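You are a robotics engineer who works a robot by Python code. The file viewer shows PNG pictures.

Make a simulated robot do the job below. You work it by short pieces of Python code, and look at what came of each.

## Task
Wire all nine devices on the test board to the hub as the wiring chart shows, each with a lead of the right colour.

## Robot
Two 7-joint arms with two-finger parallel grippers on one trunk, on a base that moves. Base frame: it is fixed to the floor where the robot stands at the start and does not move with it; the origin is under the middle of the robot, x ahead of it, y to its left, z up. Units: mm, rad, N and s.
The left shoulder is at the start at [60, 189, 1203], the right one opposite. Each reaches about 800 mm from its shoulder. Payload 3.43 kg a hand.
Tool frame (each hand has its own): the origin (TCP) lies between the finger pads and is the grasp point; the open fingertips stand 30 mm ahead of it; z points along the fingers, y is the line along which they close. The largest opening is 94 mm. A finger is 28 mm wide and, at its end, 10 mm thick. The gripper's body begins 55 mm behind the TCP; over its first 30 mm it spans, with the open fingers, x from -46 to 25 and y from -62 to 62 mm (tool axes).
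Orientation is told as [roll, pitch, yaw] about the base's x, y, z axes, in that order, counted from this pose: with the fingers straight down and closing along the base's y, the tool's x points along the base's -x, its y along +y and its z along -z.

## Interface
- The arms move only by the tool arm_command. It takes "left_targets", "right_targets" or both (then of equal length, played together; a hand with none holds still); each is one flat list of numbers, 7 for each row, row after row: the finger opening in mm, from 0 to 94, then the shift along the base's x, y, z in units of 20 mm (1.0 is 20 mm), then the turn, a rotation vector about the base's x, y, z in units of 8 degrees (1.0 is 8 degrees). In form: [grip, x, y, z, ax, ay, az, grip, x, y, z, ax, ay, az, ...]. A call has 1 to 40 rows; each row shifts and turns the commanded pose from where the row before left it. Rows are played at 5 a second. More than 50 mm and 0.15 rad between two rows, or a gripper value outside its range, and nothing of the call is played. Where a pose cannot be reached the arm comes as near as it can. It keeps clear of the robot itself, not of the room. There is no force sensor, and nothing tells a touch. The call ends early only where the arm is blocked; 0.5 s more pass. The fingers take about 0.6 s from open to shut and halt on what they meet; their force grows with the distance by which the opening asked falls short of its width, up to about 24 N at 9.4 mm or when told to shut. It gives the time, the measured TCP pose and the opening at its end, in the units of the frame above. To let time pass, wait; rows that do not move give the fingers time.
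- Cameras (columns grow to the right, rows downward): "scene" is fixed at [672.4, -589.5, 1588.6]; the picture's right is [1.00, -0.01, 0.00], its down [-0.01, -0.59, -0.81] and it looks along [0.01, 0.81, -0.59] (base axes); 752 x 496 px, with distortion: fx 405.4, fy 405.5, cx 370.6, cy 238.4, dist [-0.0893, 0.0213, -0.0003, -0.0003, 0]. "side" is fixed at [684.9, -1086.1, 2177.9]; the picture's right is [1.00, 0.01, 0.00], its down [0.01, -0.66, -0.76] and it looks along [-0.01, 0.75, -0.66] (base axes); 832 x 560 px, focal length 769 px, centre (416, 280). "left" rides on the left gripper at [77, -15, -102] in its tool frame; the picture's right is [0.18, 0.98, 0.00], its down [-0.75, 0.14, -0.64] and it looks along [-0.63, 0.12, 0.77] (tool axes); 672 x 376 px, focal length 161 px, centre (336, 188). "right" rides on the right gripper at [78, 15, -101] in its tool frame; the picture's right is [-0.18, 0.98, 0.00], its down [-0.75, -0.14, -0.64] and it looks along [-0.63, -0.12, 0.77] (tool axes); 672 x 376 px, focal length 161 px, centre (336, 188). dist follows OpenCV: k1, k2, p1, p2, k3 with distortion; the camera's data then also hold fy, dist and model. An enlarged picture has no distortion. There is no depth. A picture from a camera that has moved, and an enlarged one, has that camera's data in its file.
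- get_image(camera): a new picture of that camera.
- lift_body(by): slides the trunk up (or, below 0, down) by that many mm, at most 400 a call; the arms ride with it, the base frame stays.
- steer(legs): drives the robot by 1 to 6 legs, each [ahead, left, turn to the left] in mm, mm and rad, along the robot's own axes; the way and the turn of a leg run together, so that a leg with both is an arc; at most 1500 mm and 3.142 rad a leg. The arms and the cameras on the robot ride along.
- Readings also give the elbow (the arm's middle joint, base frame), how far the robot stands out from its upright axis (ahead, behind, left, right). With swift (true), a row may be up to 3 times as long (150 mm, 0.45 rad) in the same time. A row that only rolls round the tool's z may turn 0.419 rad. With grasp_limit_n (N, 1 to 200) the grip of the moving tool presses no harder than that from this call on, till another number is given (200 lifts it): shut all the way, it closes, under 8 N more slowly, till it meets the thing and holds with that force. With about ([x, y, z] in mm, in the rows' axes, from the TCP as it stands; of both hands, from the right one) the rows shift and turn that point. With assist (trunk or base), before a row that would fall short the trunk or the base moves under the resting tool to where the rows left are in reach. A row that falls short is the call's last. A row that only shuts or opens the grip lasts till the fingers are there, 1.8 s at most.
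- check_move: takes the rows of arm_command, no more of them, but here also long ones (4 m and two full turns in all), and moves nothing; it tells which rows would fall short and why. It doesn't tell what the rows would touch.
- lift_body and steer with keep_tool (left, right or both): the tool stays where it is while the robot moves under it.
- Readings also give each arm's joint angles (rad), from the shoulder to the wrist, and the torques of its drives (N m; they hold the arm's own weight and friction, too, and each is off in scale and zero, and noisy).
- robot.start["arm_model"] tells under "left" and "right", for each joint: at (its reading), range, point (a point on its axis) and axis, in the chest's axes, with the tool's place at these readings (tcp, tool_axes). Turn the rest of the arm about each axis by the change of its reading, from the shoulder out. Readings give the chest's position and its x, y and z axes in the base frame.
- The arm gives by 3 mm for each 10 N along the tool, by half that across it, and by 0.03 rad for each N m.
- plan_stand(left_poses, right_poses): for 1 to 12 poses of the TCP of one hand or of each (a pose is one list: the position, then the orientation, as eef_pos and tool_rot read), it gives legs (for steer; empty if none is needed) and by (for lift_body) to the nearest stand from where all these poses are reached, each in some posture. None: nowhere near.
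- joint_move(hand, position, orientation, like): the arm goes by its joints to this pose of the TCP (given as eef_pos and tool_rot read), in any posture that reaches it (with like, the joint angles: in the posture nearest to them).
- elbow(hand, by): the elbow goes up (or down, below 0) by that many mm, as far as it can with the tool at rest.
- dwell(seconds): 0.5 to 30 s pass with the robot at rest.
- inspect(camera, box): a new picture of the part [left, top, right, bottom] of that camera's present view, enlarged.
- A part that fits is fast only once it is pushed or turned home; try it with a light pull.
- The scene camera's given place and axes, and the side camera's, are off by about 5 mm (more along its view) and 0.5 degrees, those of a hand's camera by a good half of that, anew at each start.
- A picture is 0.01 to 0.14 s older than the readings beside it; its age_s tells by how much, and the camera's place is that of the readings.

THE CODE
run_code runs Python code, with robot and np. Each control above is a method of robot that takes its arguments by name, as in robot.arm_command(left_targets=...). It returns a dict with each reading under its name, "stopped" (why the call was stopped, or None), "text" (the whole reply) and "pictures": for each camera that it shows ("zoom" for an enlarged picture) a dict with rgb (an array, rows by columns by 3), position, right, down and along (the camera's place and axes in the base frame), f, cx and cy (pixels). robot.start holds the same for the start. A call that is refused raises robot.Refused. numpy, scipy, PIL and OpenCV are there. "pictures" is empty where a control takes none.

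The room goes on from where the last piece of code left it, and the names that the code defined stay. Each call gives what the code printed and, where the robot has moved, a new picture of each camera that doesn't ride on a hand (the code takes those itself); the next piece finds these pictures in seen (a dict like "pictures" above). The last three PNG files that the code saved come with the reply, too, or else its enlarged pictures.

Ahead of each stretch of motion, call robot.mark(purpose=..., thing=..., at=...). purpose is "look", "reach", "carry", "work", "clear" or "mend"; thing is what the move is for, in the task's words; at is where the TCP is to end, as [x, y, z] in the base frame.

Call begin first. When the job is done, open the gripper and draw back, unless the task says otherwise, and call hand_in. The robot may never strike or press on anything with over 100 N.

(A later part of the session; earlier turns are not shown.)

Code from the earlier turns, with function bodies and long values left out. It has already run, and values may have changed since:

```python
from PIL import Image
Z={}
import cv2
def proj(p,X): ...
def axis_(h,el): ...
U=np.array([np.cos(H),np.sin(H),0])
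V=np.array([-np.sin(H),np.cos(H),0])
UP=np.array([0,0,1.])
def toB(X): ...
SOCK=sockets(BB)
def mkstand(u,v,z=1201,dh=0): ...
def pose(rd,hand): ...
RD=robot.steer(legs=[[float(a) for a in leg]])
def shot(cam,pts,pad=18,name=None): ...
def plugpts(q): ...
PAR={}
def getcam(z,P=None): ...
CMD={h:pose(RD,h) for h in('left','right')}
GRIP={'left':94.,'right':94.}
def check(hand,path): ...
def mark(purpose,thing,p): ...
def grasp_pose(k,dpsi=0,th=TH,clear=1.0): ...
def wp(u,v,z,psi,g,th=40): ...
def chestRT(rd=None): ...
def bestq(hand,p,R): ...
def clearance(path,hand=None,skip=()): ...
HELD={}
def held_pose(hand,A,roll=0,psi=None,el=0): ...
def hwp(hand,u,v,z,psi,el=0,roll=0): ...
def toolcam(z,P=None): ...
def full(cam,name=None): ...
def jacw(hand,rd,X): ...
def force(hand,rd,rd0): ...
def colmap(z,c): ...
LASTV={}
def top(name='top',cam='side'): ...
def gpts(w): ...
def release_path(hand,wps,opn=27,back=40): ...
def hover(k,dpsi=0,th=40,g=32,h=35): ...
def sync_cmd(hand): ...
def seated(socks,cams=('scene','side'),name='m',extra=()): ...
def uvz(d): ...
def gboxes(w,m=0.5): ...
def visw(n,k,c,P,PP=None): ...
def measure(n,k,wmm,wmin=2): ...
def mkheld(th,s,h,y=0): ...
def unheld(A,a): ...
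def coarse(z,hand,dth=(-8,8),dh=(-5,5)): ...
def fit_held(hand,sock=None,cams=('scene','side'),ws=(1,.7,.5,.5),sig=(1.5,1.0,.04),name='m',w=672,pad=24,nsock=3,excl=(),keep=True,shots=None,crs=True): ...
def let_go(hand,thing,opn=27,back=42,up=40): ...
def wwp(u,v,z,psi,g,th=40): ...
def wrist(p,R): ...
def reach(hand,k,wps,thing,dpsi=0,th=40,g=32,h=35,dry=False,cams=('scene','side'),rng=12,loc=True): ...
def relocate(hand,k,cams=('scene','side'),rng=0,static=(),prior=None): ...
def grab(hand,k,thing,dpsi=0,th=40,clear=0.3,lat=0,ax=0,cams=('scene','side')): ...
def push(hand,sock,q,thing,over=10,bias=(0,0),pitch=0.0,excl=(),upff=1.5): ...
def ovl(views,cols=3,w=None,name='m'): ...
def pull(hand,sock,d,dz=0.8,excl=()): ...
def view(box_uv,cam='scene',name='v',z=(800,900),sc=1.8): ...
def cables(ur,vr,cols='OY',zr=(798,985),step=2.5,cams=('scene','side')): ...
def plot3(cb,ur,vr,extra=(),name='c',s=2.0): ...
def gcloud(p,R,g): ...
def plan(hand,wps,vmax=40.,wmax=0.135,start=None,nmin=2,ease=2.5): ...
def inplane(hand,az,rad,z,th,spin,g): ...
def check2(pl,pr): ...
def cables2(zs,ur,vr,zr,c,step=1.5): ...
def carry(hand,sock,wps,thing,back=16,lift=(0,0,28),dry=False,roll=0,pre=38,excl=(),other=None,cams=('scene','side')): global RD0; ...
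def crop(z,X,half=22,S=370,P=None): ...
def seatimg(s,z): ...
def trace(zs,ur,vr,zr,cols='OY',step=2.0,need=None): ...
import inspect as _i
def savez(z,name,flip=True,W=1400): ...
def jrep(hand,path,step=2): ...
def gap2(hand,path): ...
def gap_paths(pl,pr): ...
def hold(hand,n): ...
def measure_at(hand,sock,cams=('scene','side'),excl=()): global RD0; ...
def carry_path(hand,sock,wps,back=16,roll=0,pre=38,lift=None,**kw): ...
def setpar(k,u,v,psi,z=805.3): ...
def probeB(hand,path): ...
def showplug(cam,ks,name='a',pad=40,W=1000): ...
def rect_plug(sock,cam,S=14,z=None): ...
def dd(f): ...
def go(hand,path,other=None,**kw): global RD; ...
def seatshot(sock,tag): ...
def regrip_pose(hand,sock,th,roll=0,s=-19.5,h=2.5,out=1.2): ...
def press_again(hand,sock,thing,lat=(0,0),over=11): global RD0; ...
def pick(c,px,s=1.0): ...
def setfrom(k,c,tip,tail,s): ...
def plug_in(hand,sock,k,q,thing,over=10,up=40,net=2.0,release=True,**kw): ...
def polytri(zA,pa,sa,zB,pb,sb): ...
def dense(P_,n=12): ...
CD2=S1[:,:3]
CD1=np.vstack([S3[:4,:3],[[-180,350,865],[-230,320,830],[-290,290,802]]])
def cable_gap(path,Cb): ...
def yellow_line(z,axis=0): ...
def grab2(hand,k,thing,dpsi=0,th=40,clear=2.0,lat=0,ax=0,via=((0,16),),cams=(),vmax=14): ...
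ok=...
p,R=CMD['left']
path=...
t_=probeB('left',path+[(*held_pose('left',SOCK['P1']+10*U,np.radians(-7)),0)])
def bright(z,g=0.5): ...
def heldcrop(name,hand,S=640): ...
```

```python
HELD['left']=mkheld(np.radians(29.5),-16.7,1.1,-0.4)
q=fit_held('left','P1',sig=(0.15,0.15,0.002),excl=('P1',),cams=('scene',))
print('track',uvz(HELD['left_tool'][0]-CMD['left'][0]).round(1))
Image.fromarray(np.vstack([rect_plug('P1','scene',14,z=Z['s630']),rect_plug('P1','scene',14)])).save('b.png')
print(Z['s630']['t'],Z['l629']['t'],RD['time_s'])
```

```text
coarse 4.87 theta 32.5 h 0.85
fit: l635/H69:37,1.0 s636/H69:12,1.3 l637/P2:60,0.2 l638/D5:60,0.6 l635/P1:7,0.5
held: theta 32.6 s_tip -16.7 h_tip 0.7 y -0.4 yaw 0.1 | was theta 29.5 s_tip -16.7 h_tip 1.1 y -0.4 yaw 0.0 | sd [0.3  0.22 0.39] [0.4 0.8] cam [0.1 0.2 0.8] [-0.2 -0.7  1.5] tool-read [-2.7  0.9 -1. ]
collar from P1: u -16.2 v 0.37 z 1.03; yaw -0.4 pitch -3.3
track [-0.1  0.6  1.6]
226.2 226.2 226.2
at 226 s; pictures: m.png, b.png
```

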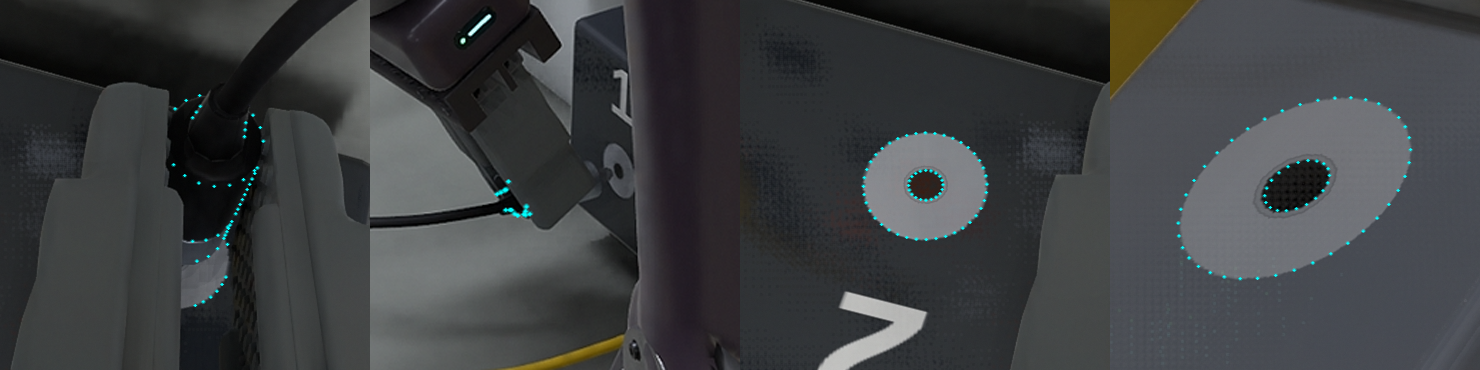

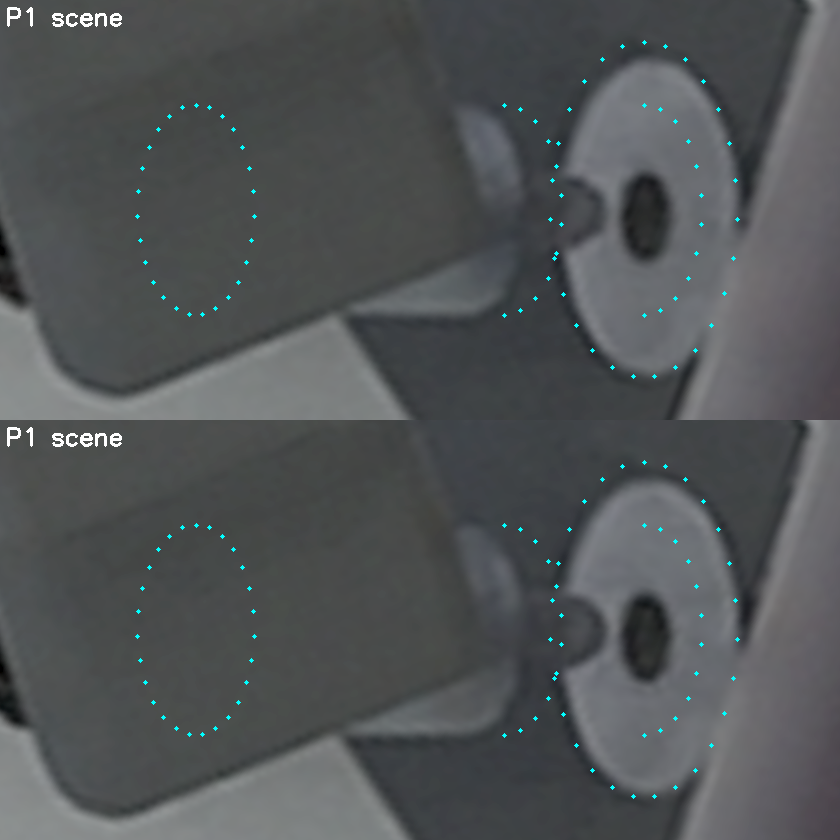

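```python
dd(fit_held)
HELD['left']=mkheld(np.radians(29.7),-20,2.3,-0.2)
q=fit_held('left','P1',sig=(1.0,0.8,0.02),excl=('P1',),cams=('scene',),crs=False,ws=(1.2,0.8,0.5,0.5))
print('track',uvz(HELD['left_tool'][0]-CMD['left'][0]).round(1))
```

```text
fit_held : sig Al al k pm upl zh HELD hand [] UNPACK_SEQUENCE Al al NH 0 COPY COPY [] 1 += SWAP SWAP STORE_SUBSCR 'H%d' NH 0 [] % k BUILD_LIST vs pose shots TO_BOOL to L1 shots 0 [] 'rd' [] to L2 RD hand CALL UNPACK_SEQUENCE p, R plugpts pose2q R Al @ p + R al @ CALL CALL pts shots COPY TO_BOOL to L5 hand BUILD_TUPLE tuple cams CALL + GET_ITER c SWAP BUILD_LIST SWAP GET_ITER to L4 c shot c pts pad CALL LIST_APPEND to L3 END_FOR SWAP c zs zs 0 [] zh camkey zh CALL ck np zeros 6 CALL PAR ck STORE_SUBSCR np zeros 6 CALL np array BUILD_LIST (1.0, 1, 1, 0.002, 0.002, 0.002) LIST_EXTEND CALL BUILD_TUPLE PRI ck STORE_SUBSCR BUILD_LIST sv sock TO_BOOL to L8 visible_socks hand, excl CALL None nsock BINARY_SLICE GET_ITER to L7 s shot hand sockcont SOCK s [] CALL 0 [] CALL z k BUILD_LIST z 'occ' STORE_SUBSCR sv append z 'name' [] s BUILD_TUPLE CALL to L6 END_FOR Al al BUILD_TUPLE was crs TO_BOOL to L9 coarse zh hand CALL UNPACK_SEQUENCE UNPACK_SEQUENCE sc_ th h s0 mkheld th s0 h CALL UNPACK_SEQUENCE Al al print 'coarse %.2f theta %.1f h %.2f' sc_ np degrees th CALL h BUILD_TUPLE % CALL toolcam zh CALL UNPACK_SEQUENCE p, R pose2q R Al @ p + R al @ CALL PAR k STORE_SUBSCR zs GET_ITER to L11 z k BUILD_LIST z 'occ' STORE_SUBSCR vs append z 'name' [] k BUILD_TUPLE CALL to L10 END_FOR np cross al BUILD_LIST (0, 1, 0) LIST_EXTEND CALL upl pose zh 'rd' [] hand CALL UNPACK_SEQUENCE pm Rm pm zh BUILD_TUPLE <code object rdg at 0x7f674d0d8e30, file "code53", line 50> MAKE_FUNCTION closure rdg Al al k sig upl zh BUILD_TUPLE <code object pri at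 0x7f674d09df30, file "code53", line 51> MAKE_FUNCTION closure pri sv TO_BOOL to L13 solveBA sv ck BUILD_LIST (3, 2, 1, 0.6) rdg ck BUILD_LIST BUILD_TUPLE BUILD_LIST False ('free', 'ws', 'extra', 'verb') CALL_KW toolcam zh CALL UNPACK_SEQUENCE p, R pose2q R Al @ p + R al @ CALL PAR k STORE_SUBSCR sock PLUGGED CONTAINS_OP to L12 sv append zh 'name' [] sock BUILD_TUPLE CALL to L14 len vs CALL 1 bool(>) to L14 solveBA vs 1 None BINARY_SLICE k ck BUILD_LIST (3, 2, 1) pri k ck BUILD_LIST BUILD_TUPLE rdg ck BUILD_LIST BUILD_TUPLE BUILD_LIST False ('free', 'ws', 'extra', 'verb') CALL_KW solveBA vs sv + k ck BUILD_LIST ws pri k ck BUILD_LIST BUILD_TUPLE rdg ck BUILD_LIST BUILD_TUPLE BUILD_LIST 2 ('free', 'ws', 'extra', 'verb') CALL_KW SD toolcam zh CALL UNPACK_SEQUENCE p, R PAR k [] q R T q None 3 BINARY_SLICE p - @ A R T axis_ q 3 None BINARY_SLICE CALL_FUNCTION_EX @ a print 'held:' hinfo A a CALL '| was' hinfo was CALL_FUNCTION_EX '| sd' SD k [] None 3 BINARY_SLICE round 2 CALL np degrees SD k [] 3 None BINARY_SLICE CALL round 1 CALL 'cam' PAR ck [] None 3 BINARY_SLICE round 1 CALL PAR ck [] 3 None BINARY_SLICE 1000.0 * round 1 CALL 'tool-read' uvz p pm - CALL round 1 CALL CALL sock TO_BOOL to L15 print 'collar from %s: u %.1f v %.2f z %.2f; yaw %.1f pitch %.1f' sock BUILD_LIST offs q sock CALL LIST_EXTEND np degrees wrap q 3 [] H - CALL CALL LIST_APPEND np degrees q 4 [] CALL LIST_APPEND INTRINSIC_LIST_TO_TUPLE % CALL keep TO_BOOL to L16 A a BUILD_TUPLE HELD hand STORE_SUBSCR k HELD hand '_k' + STORE_SUBSCR vs HELD hand '_vs' + STORE_SUBSCR sv HELD hand '_sv' + STORE_SUBSCR p, R BUILD_TUPLE HELD hand '_tool' + STORE_SUBSCR ovl vs sv + w, name ('w', 'name') CALL_KW q RETURN_VALUE SWAP SWAP c RERAISE 

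fit: l640/H70:33,0.6 s641/H70:21,0.2 l642/P2:60,0.2 l643/D5:60,0.6 l640/P1:7,0.6
held: theta 29.8 s_tip -20.0 h_tip 2.5 y -0.1 yaw -0.2 | was theta 29.7 s_tip -20.0 h_tip 2.3 y -0.2 yaw 0.0 | sd [0.38 0.32 0.37] [0.4 0.6] cam [0.1 0.1 0.9] [-0.3 -0.8  1.5] tool-read [-2.6  0.9 -1. ]
collar from P1: u -12.8 v 0.57 z -0.02; yaw -0.3 pitch -0.5
track [-0.1  0.6  1.6]
at 226 s; pictures: m.png
```

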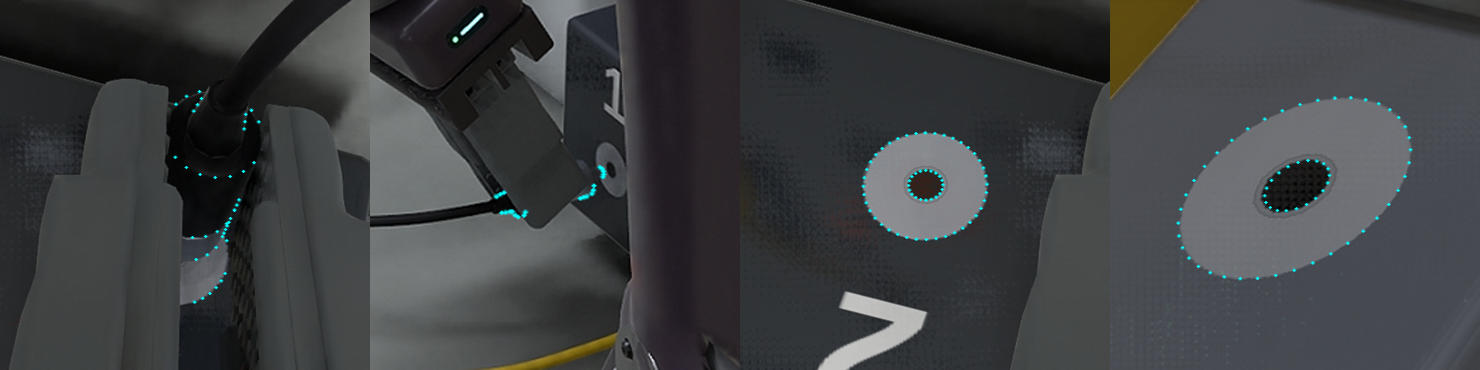

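```python
ok=plug_in('left','P1','B2a',q,'black lead plug',over=10,up=45,net=2.4)
print(ok)
full('left','a'); full('right','b'); view(((-450,0),(100,490)),cam='scene',name='c',z=(800,900),sc=1.8)
```

```text
left 8 rows t=228.1 at [-34.  194.7 881. ] err [-9.1 -0.1  0.5] rot [-0.1  0.7 -0.1] grip 13.5 q [  4.  44.  37.  81. -36. -13.  36.] chest 1198
force [15.2  0.2 -3.1]
coarse 6.15 theta 31.8 h 2.21
fit: l644/H71:28,0.7 s645/H71:9,0.6 d646/H71:2,1.3 l647/P2:60,0.3 l648/D5:60,0.8 l644/P1:5,0.4
held: theta 31.6 s_tip -20.2 h_tip 2.3 y -0.1 yaw -0.1 | was theta 29.8 s_tip -20.0 h_tip 2.5 y -0.1 yaw -0.2 | sd [0.49 0.37 0.47] [0.4 0.8] cam [ 0.9 -0.4 -0.2] [ 0.1 -0.5  0.1] tool-read [-0.6  0.6  0.2]
collar from P1: u 0.2 v -0.02 z -0.79; yaw 0.0 pitch -2.3
left 3 rows t=228.9 at [-34.2 194.1 879.9] err [ 3.1 -0.7  0.2] rot [ 0.3 -0.3 -0. ] grip 13.5 q [  4.  42.  40.  80. -32. -15.  32.] chest 1198
pull force [-6.1  0.   2.4] hand moved [-0.2 -0.6 -1.1]
coarse 6.10 theta 31.6 h 2.25
fit: l649/H72:28,0.6 l650/P2:60,0.3 l651/D5:60,0.6 l649/P1:5,0.8
held: theta 31.6 s_tip -20.2 h_tip 2.3 y -0.1 yaw -0.1 | was theta 31.6 s_tip -20.2 h_tip 2.3 y -0.1 yaw -0.1 | sd [0.6  0.42 0.49] [0.4 0.9] cam [ 0.7 -0.9 -0.1] [-0.  -0.7  2. ] tool-read [-0.9  1.1  0.5]
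collar from P1: u 0.3 v -0.09 z -0.95; yaw -0.0 pitch -1.2
left 4 rows t=230.4 at [-65.9 194.  911.6] err [ 1.  -0.8  2.2] rot [ 0.3  0.2 -0.1] grip 26.8 q [  4.  32.  44.  88. -30. -16.  29.] chest 1199
True
at 230 s; pictures: scene, side, a.png, b.png, c.png
```

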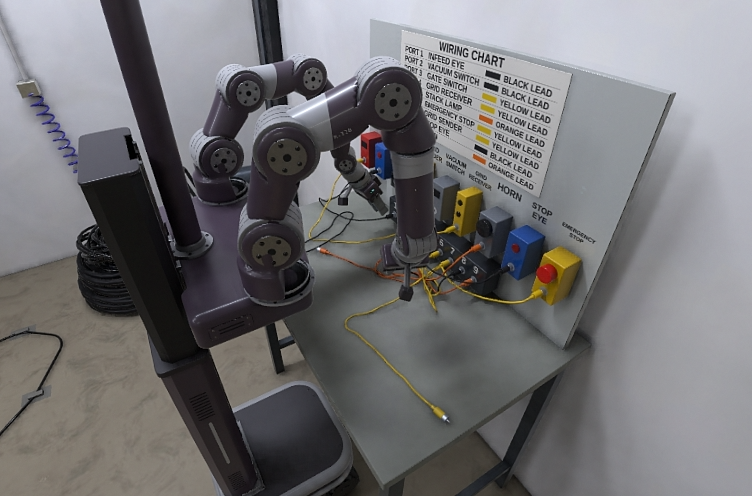

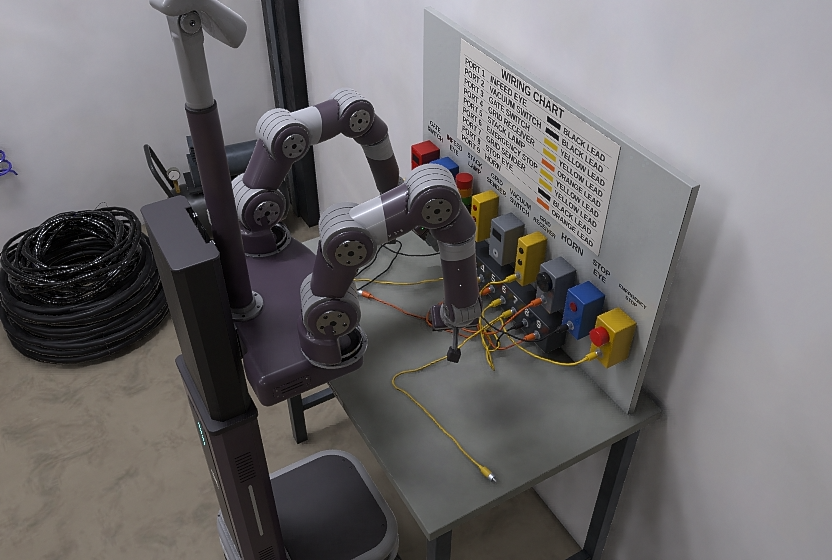

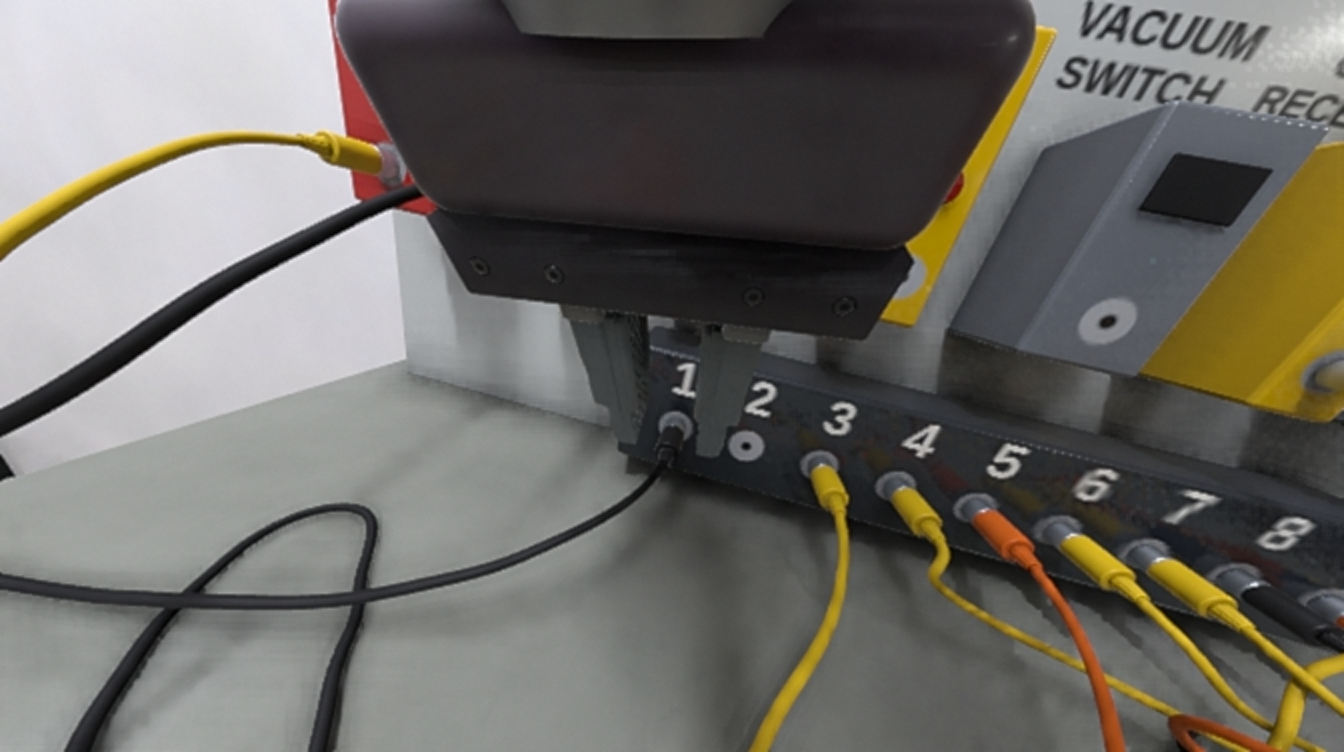

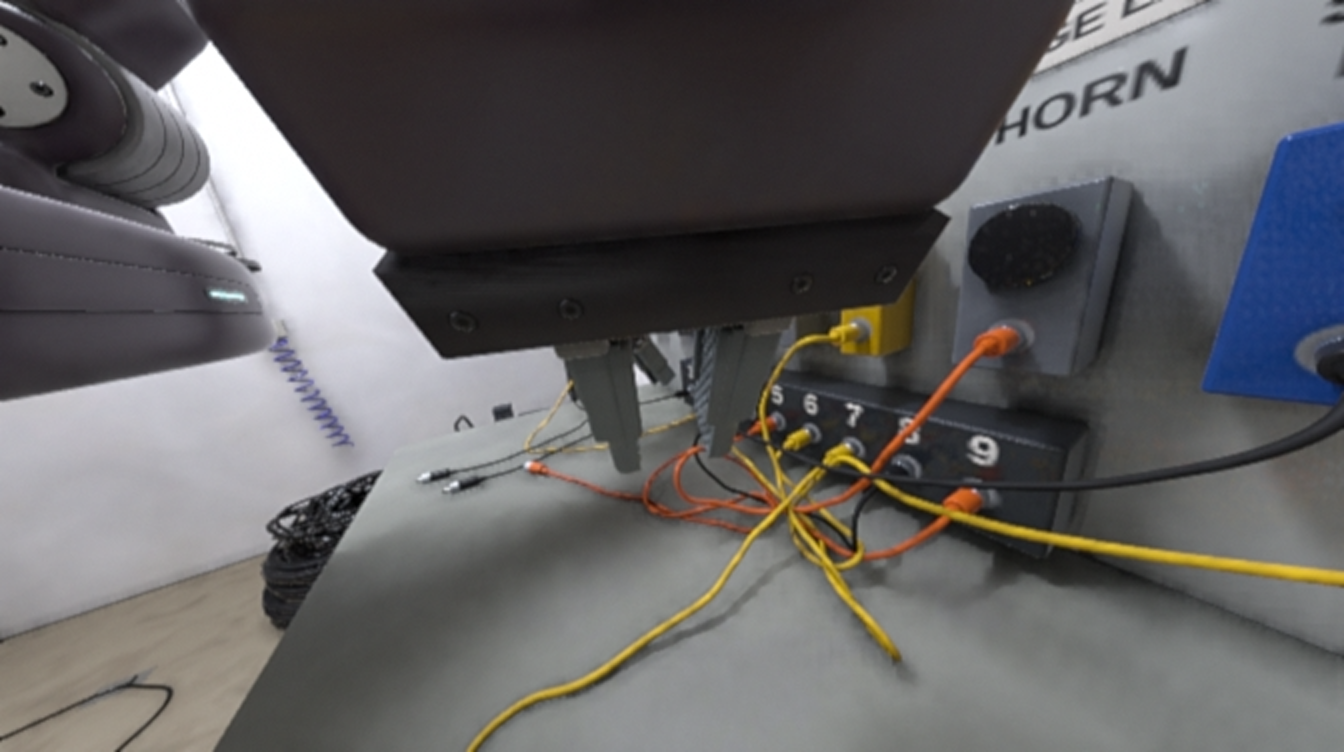

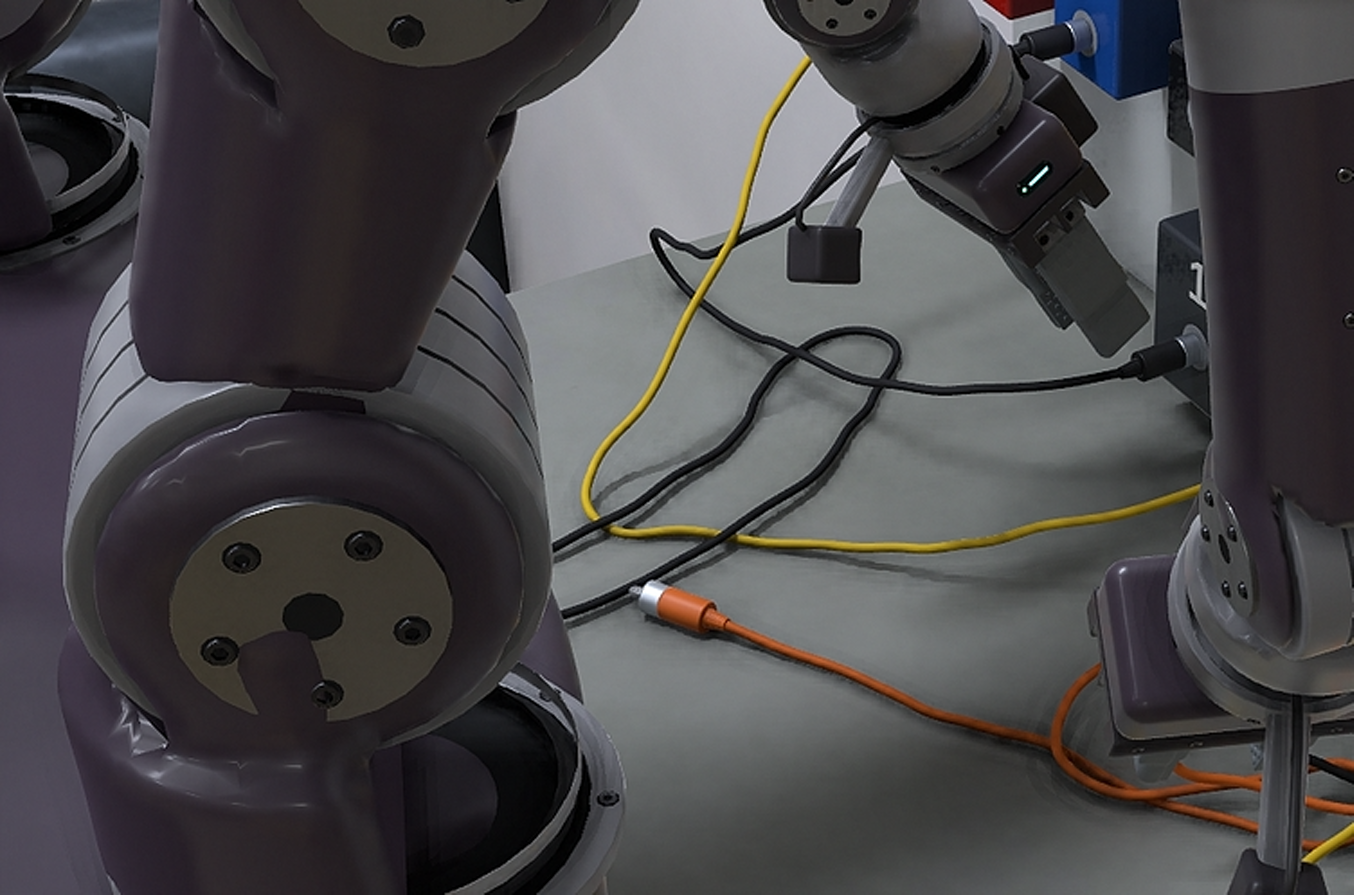

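```python
zr=robot.inspect(camera='right',box=[385,112,481,166])['pictures']['zoom']
Image.fromarray(cv2.resize(bright(zr,0.8),(1344,752),interpolation=cv2.INTER_CUBIC)).save('a.png')
Image.fromarray(np.vstack([seatshot(s,'') for s in ('P1','P5')])).save('b.png')
print(zr.keys())
```

```text
dict_keys(['position', 'right', 'down', 'along', 'f', 'cx', 'cy', 'age_s', 'rgb'])
at 230 s; pictures: a.png, b.png
```

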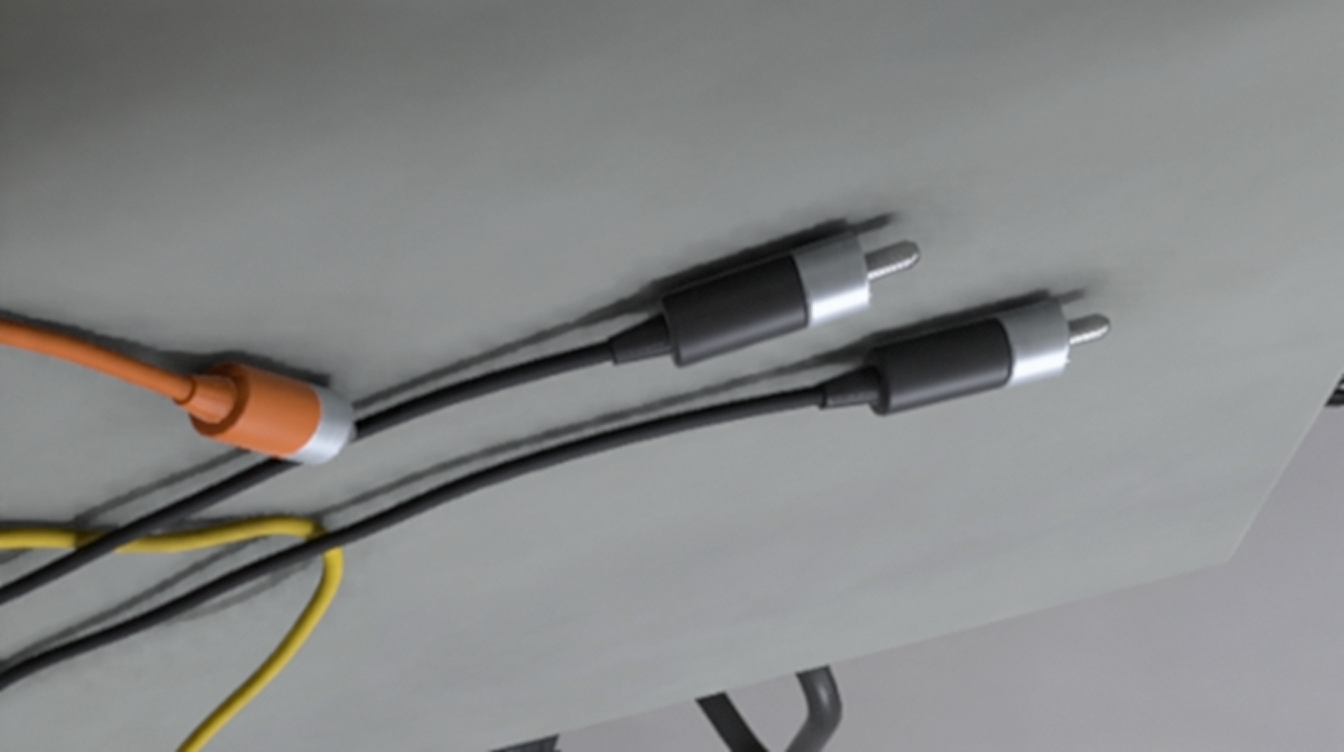

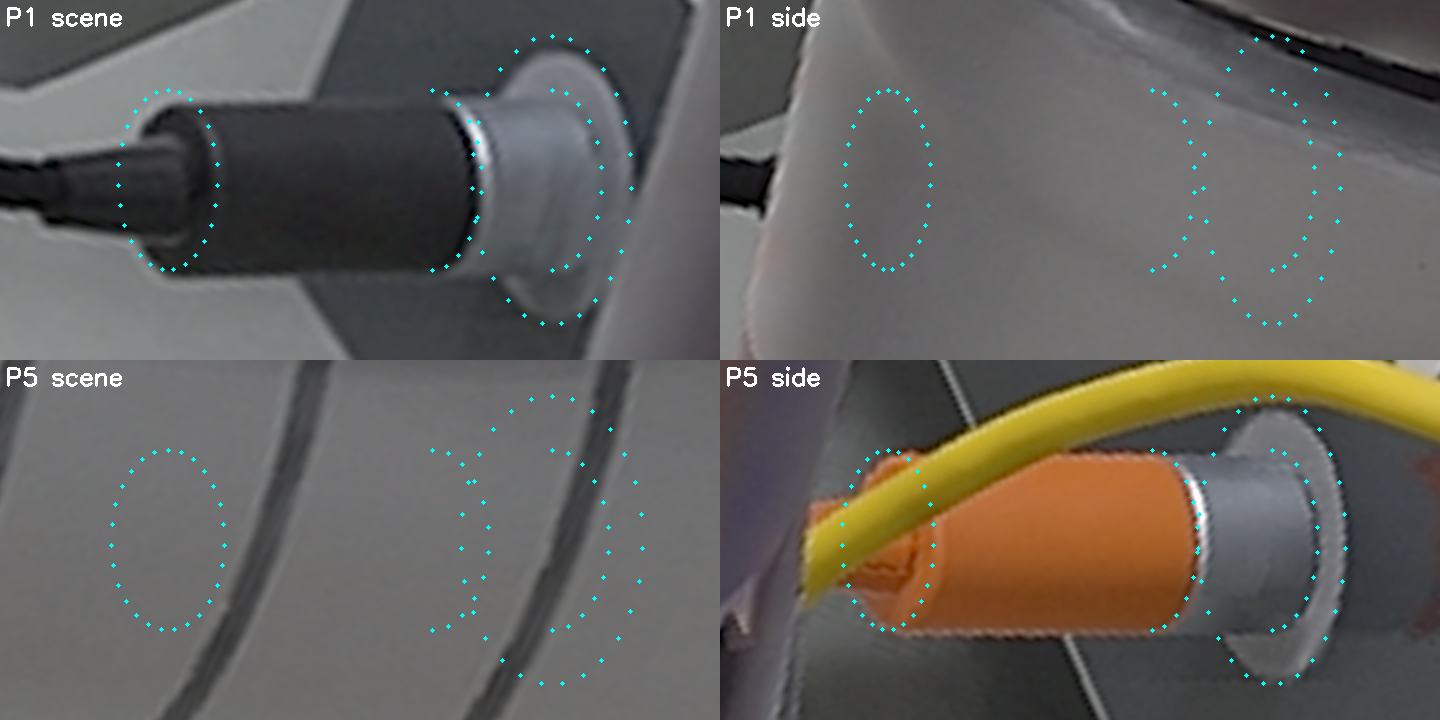

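```python
print(Z['r550'].keys(), {k:Z['r550'][k] for k in Z['r550'] if k in('cam','t','name','occ')})
zr.update(cam='right',t=RD['time_s'],rd=RD,name='rx1'); c=getcam(zr)
setfrom('B1b',c,(920,250),(612,350),2); setfrom('B1a',c,(1110,324),(822,395),2)
z,c=showplug('scene',['O1a'],pad=25,name='a',W=800)
print(np.round(toB(PAR['O1a'][:3])))
dd(chestRT); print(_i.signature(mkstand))
```

```text
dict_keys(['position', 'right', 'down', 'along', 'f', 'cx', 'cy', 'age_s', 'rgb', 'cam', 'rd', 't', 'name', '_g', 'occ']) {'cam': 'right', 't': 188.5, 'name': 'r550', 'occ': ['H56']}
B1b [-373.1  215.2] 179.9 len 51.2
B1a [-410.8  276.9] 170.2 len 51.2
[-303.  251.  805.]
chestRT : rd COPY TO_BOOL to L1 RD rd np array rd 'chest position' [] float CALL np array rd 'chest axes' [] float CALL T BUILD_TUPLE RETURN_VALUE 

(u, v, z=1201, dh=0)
at 230 s; pictures: a.png
```

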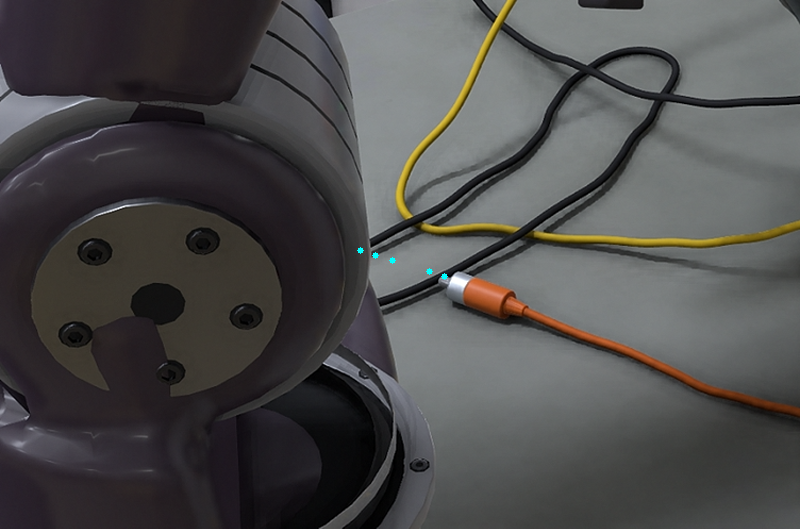

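```python
s=800/z['rgb'].shape[1]; setfrom('O1a',c,(439,281),(527,311),s)
for k in ('B1b','B1a','O1a','Y4a'):
    for th_ in (32,38):
        pg,Rg=grasp_pose(k,0,np.radians(th_),2)[:2]; qq=bestq('right',pg,Rg); print(k,th_,np.round(np.degrees(qq)),np.round(wrist(pg,Rg)),clearance([(pg,Rg,28)])[:70])
for sk in ('P2','D3','D4','D5'):
    for th_ in (32,38,44):
      for ro in (0,):
        p5,R5=regrip_pose('right',sk,th_,roll=ro,s=-16,h=2.5,out=-10); print(sk,th_,ro,np.round(np.degrees(bestq('right',p5,R5))))
```

```text
O1a [-279.1  206. ] 121.1 len 52.0
B1b 32 [ -54.   80.    3.   63. -149.  -58.   33.] [-233.  215. 1007.] finger-table 2@0; body-table 58@0; body-trunk 112@0; body-plugP1 146@0
B1b 38 [ -53.   82.    8.   52. -148.  -67.   32.] [-213.  215.  994.] finger-table 2@0; body-table 43@0; body-trunk 125@0; body-plugD2 137@0
B1a 32 [ -61.   79.   10.   53. -143.  -56.   44.] [-273.  253. 1007.] finger-table 2@0; body-table 58@0; body-trunk 85@0; finger-trunk 142@0
B1a 38 [ -59.   80.   17.   41. -141.  -64.   44.] [-253.  250.  994.] finger-table 2@0; body-table 43@0; body-trunk 97@0; finger-trunk 146@0
O1a 32 [ -41.   55.   39.   64. -114.  -35.   40.] [-207.   86. 1007.] finger-table 2@0; body-table 58@0; body-plugP4 112@0; body-plugP3 114@
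O1a 38 [ -38.   56.   43.   60. -110.  -40.   35.] [-196.   69.  994.] finger-table 2@0; body-table 43@0; body-plugP4 106@0; body-plugP3 110@
Y4a 32 [ 35.  42.  51. 103.  27. -46.  14.] [-341. -317. 1007.] finger-table 2@0; body-trunk 36@0; body-table 58@0; finger-trunk 205@0
Y4a 38 [ 31.  45.  52. 104.  30. -54.  16.] [-346. -298.  994.] finger-table 2@0; body-trunk 24@0; body-table 43@0; finger-trunk 204@0
P2 32 0 [-40.  66.  26.  44. 131. -27. -98.]
P2 38 0 [-42.  64.  29.  47. 111. -26. -77.]
P2 44 0 [-43.  64.  29.  50.  92. -29. -58.]
D3 32 0 [ -45.   62.   10.   50.  144.  -40. -111.]
D3 38 0 [-46.  58.  17.  51. 131. -36. -98.]
D3 44 0 [-48.  53.  29.  46. 118. -36. -85.]
D4 32 0 [ -36.   46.   19.   71.  132.  -25. -103.]
D4 38 0 [-38.  40.  32.  66. 114. -24. -84.]
D4 44 0 [-39.  36.  42.  62.  96. -26. -67.]
D5 32 0 [ -26.   31.   36.   75.  122.  -16. -101.]
D5 38 0 [-27.  29.  39.  78.  87. -16. -65.]
D5 44 0 [-28.  32.  34.  86.  58. -23. -35.]
at 230 s; pictures: none, as the robot has not moved
```

```python
hb=hover('B1b',0,35,30)
pl_=plan('left',[wp(-125,215,990,0,30,31),wp(-195,340,1050,0,40,32),wp(-235,470,1065,0,45,32)])
pr_=hold('right',3)+plan('right',[wwp(-258,-120,1150,105,30,36),wwp(-235,55,1120,147,30,35),wwp(-226,180,1078,173,30,35),hb])
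print(len(pl_),len(pr_),gap_paths(pl_,pr_)); jrep('left',pl_,3); jrep('right',pr_[3:],3)
print(clearance(pl_,'left'),cable_gap(pl_,CD2),cable_gap(pl_,CD1)); print(clearance(pr_,'right'))
pg,Rg=grasp_pose('B1b',0,np.radians(35),2)[:2]
print(check2(pl_,pr_+[(pg,Rg,30)]))
```

```text
13 21 [294, 293, 298, 302, 306, 307, 309, 312, 318, 328, 342, 339, 322, 298, 276, 254, 230, 209, 185, 176, 173]
0 tcp [-71. 195. 916.] wr [-173.  214. 1092.] cam [-188.  185.  967.] [  4.  34.  38.  94. -26. -17.  25.]
3 tcp [-127.  216.  992.] wr [-233.  216. 1168.] cam [-245.  201. 1040.] [  6.  17.  36. 114. -10. -17.   5.]
6 tcp [-179.  301. 1040.] wr [-287.  301. 1214.] cam [-298.  286. 1086.] [ 26.   7.  31. 124. -51. -17.  27.]
9 tcp [-218.  405. 1061.] wr [-327.  405. 1235.] cam [-337.  390. 1106.] [ 48.   7.  30. 117. -98. -24.  55.]
12 tcp [-235.  470. 1065.] wr [-344.  470. 1239.] cam [-354.  455. 1111.] [  58.   16.   22.  112. -112.  -29.   61.]
12 tcp [-235.  470. 1065.] wr [-344.  470. 1239.] cam [-354.  455. 1111.] [  58.   16.   22.  112. -112.  -29.   61.]
0 tcp [-237. -158.  985.] wr [-280. -271. 1151.] cam [-294. -267. 1022.] [ 18.  11.  45. 116. -98. -36.  13.]
3 tcp [-267.  -68.  985.] wr [-270. -189. 1151.] cam [-285. -190. 1022.] [ -0.  10.  47. 115. -99. -36.  13.]
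6 tcp [-296.   15.  983.] wr [-254.  -98. 1149.] cam [-267. -105. 1020.] [ -19.   19.   37.  114. -105.  -37.   17.]
9 tcp [-322.   79.  967.] wr [-242.   -8. 1135.] cam [-251.  -21. 1006.] [ -33.   26.   36.  102. -119.  -41.   25.]
12 tcp [-337.  141.  944.] wr [-231.   90. 1112.] cam [-234.   75.  983.] [ -44.   46.   18.   94. -133.  -47.   29.]
15 tcp [-342.  204.  895.] wr [-225.  196. 1063.] cam [-222.  181.  934.] [ -52.   66.   10.   70. -147.  -60.   33.]
17 tcp [-340.  215.  866.] wr [-223.  215. 1034.] cam [-219.  200.  906.] [ -54.   77.    2.   65. -149.  -62.   32.]
finger-plugP1 30@0; finger-hub 44@0; body-plugD2 47@0; finger-dev3 57@0; body-dev3 59@0; of 13 (42, 0) (112, 6)
finger-table 36@20; body-trunk 52@13; finger-trunk 68@12; body-table 85@20; body-plugP1 149@20; of 21
every row is in reach
at 230 s; pictures: scene, side
```

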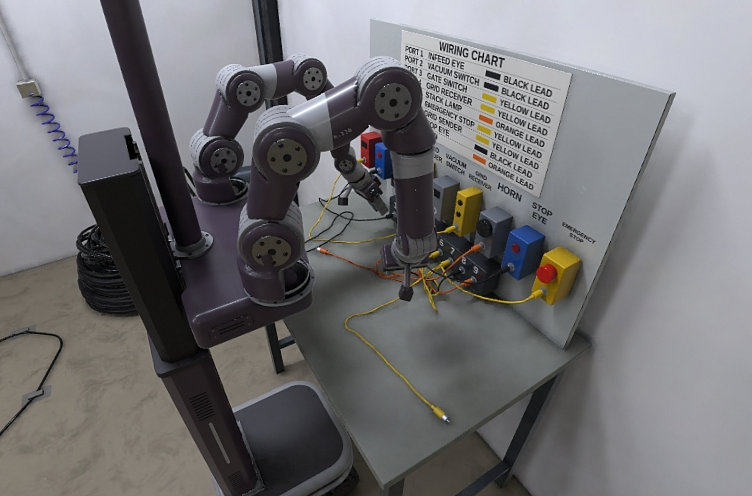

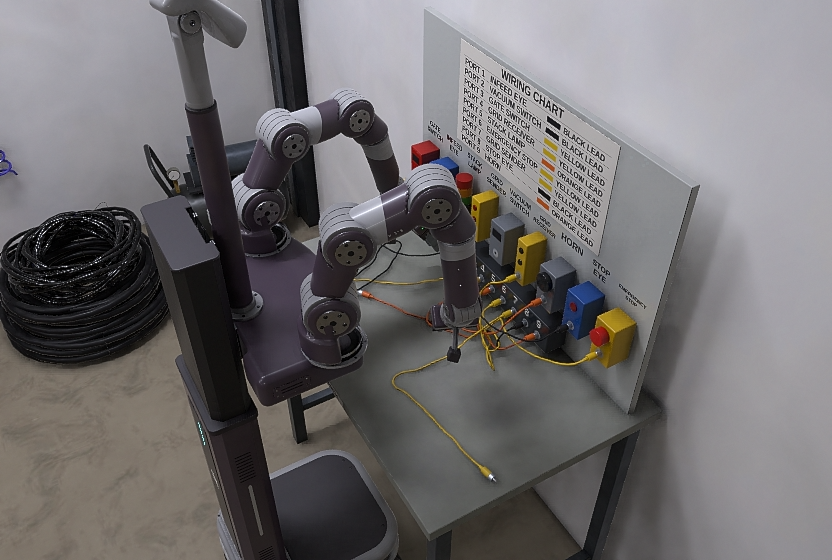

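```python
mark('reach','black lead plug for port 2',hb[0])
go('right',pr_,other=pl_)
relocate('right','B1b',cams=()); full('right','a')
```

```text
right 21 rows t=235.6 at [-340.7  214.4  865.3] err [-0.3 -0.8 -1.1] rot [ 0.  -0.2 -0.2] grip 29.7 q [ -54.   73.    8.   63. -149.  -62.   32.] chest 1197
left 21 rows t=235.6 at [-233.7  470.2 1066.4] err [1.3 0.2 1.4] rot [-0.   0.1 -0. ] grip 44.1 q [  57.   24.    5.  123. -109.  -28.   58.] chest 1197
fit: r658/B1b_558:69,0.3
 -> B1b [-372.3  213.8  805. ] [-179.7   -0.4] vs before [ 0.8 -1.5 -0.3] cam [ 0.7 -0.6 -0.9] track [-1.2  0.2 -0.4]
at 236 s; pictures: scene, side, m.png, a.png
```

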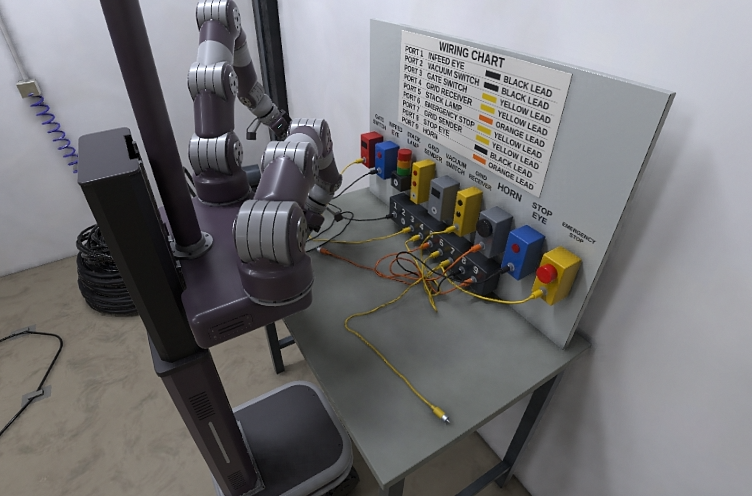

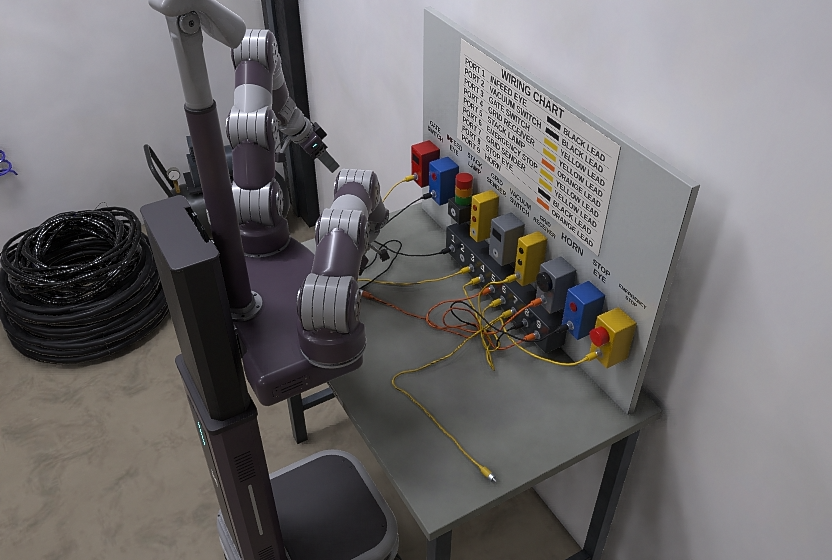

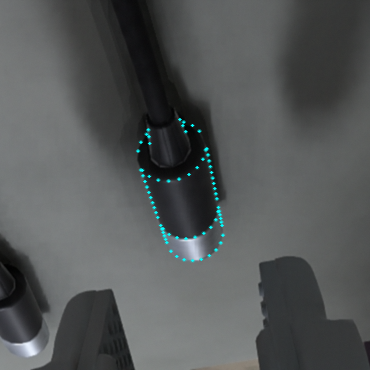

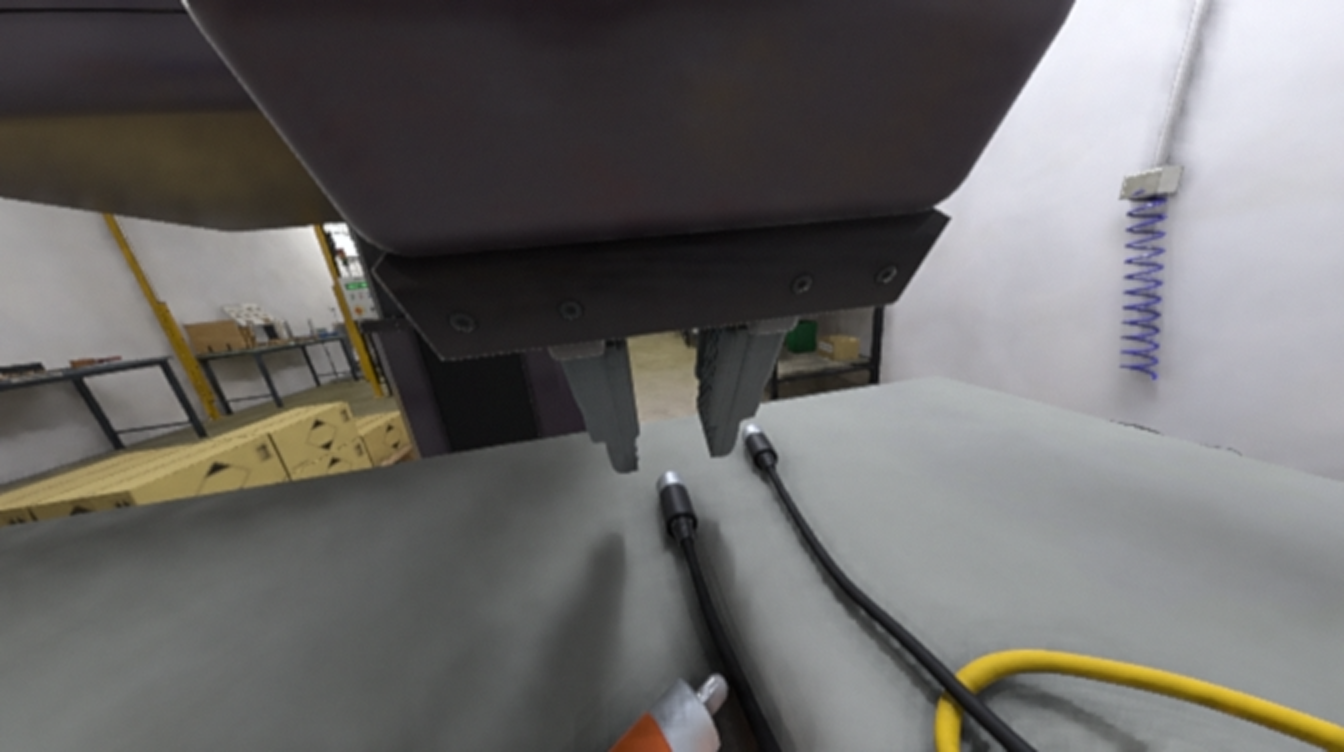

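```python
ok=grab('right','B1b','black lead plug for port 2',th=35,clear=2.4,ax=-0.8,cams=())
print(ok)
Image.fromarray(np.vstack([seatshot(s,'') for s in ('P3','P1','D1')])).save('b.png')
wps=[hwp('right',-335,215,885,152),hwp('right',-262,205,925,105),hwp('right',-175,180,925,58),hwp('right',-95,152,892,16)]
pr_=carry_path('right','P2',wps,pre=26,lift=(0,0,28))
jrep('right',pr_); print(clearance(pr_[1:],'right'),gap2('right',pr_)); print(check('right',pr_+[(*held_pose('right',SOCK['P2']+11*U,0),0)]))
```

```text
right 5 rows t=237.2 at [-336.6  213.7  831.9] err [ 1.  -0.1 -1.4] rot [-0.3 -0.4 -0.4] grip 13.5 q [ -53.   79.    7.   58. -149.  -62.   32.] chest 1197
coarse 5.76 theta 34.4 h 2.97
fit: r660/H73:40,0.5
held: theta 34.7 s_tip -17.8 h_tip 2.8 y 0.2 yaw -0.2 | was theta 35.4 s_tip -17.4 h_tip 2.5 y 0.0 yaw 0.0 | sd [0.88 0.79 0.81] [0.4 0.6] cam [ 1.3 -0.3 -0.6] [0.1 0.6 0. ] tool-read [-0.5  1.3 -0.1]
True
0 tcp [-338.  214.  841.] wr [-220.  214. 1009.] cam [-216.  200.  880.] [ -53.   79.    5.   59. -149.  -63.   31.]
2 tcp [-329.  210.  887.] wr [-212.  196. 1055.] cam [-210.  181.  926.] [ -51.   66.   14.   64. -146.  -61.   34.]
4 tcp [-311.  202.  906.] wr [-203.  159. 1074.] cam [-204.  144.  945.] [ -47.   60.   14.   74. -139.  -54.   38.]
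6 tcp [-294.  194.  923.] wr [-200.  124. 1092.] cam [-206.  110.  963.] [ -44.   50.   24.   76. -131.  -48.   41.]
8 tcp [-278.  185.  940.] wr [-206.   93. 1108.] cam [-214.   80.  980.] [ -42.   41.   31.   79. -122.  -42.   44.]
10 tcp [-262.  176.  951.] wr [-215.   69. 1119.] cam [-227.   59.  991.] [ -40.   34.   37.   83. -111.  -36.   45.]
12 tcp [-245.  168.  952.] wr [-227.   52. 1121.] cam [-242.   46.  992.] [-39.  34.  34.  91. -94. -30.  41.]
14 tcp [-227.  160.  952.] wr [-240.   44. 1121.] cam [-255.   41.  992.] [-39.  31.  36.  93. -75. -24.  35.]
16 tcp [-207.  154.  952.] wr [-250.   45. 1121.] cam [-266.   46.  992.] [-40.  32.  33.  97. -50. -21.  24.]
18 tcp [-187.  149.  952.] wr [-256.   55. 1120.] cam [-271.   60.  992.] [-42.  33.  32.  97. -22. -18.  12.]
20 tcp [-168.  145.  944.] wr [-259.   72. 1112.] cam [-272.   81.  984.] [-45.  32.  37.  91.  13. -15.  -7.]
22 tcp [-145.  143.  929.] wr [-251.   95. 1097.] cam [-262.  107.  969.] [-46.  34.  43.  79.  56. -15. -36.]
24 tcp [-109.  143.  905.] wr [-224.  125. 1073.] cam [-231.  139.  945.] [-46.  45.  37.  70.  87. -20. -55.]
26 tcp [-59. 144. 881.] wr [-175.  143. 1049.] cam [-180.  158.  921.] [-44.  58.  32.  54. 111. -25. -74.]
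27 tcp [-51. 144. 880.] wr [-168.  143. 1049.] cam [-172.  158.  920.] [-43.  58.  34.  50. 114. -25. -79.]
finger-plugP3 22@26; finger-hub 22@26; finger-plugP1 23@26; finger-table 34@0; body-dev4 45@26; of 27 (174, 1)
every row is in reach
at 237 s; pictures: scene, side, g.png, b.png
```

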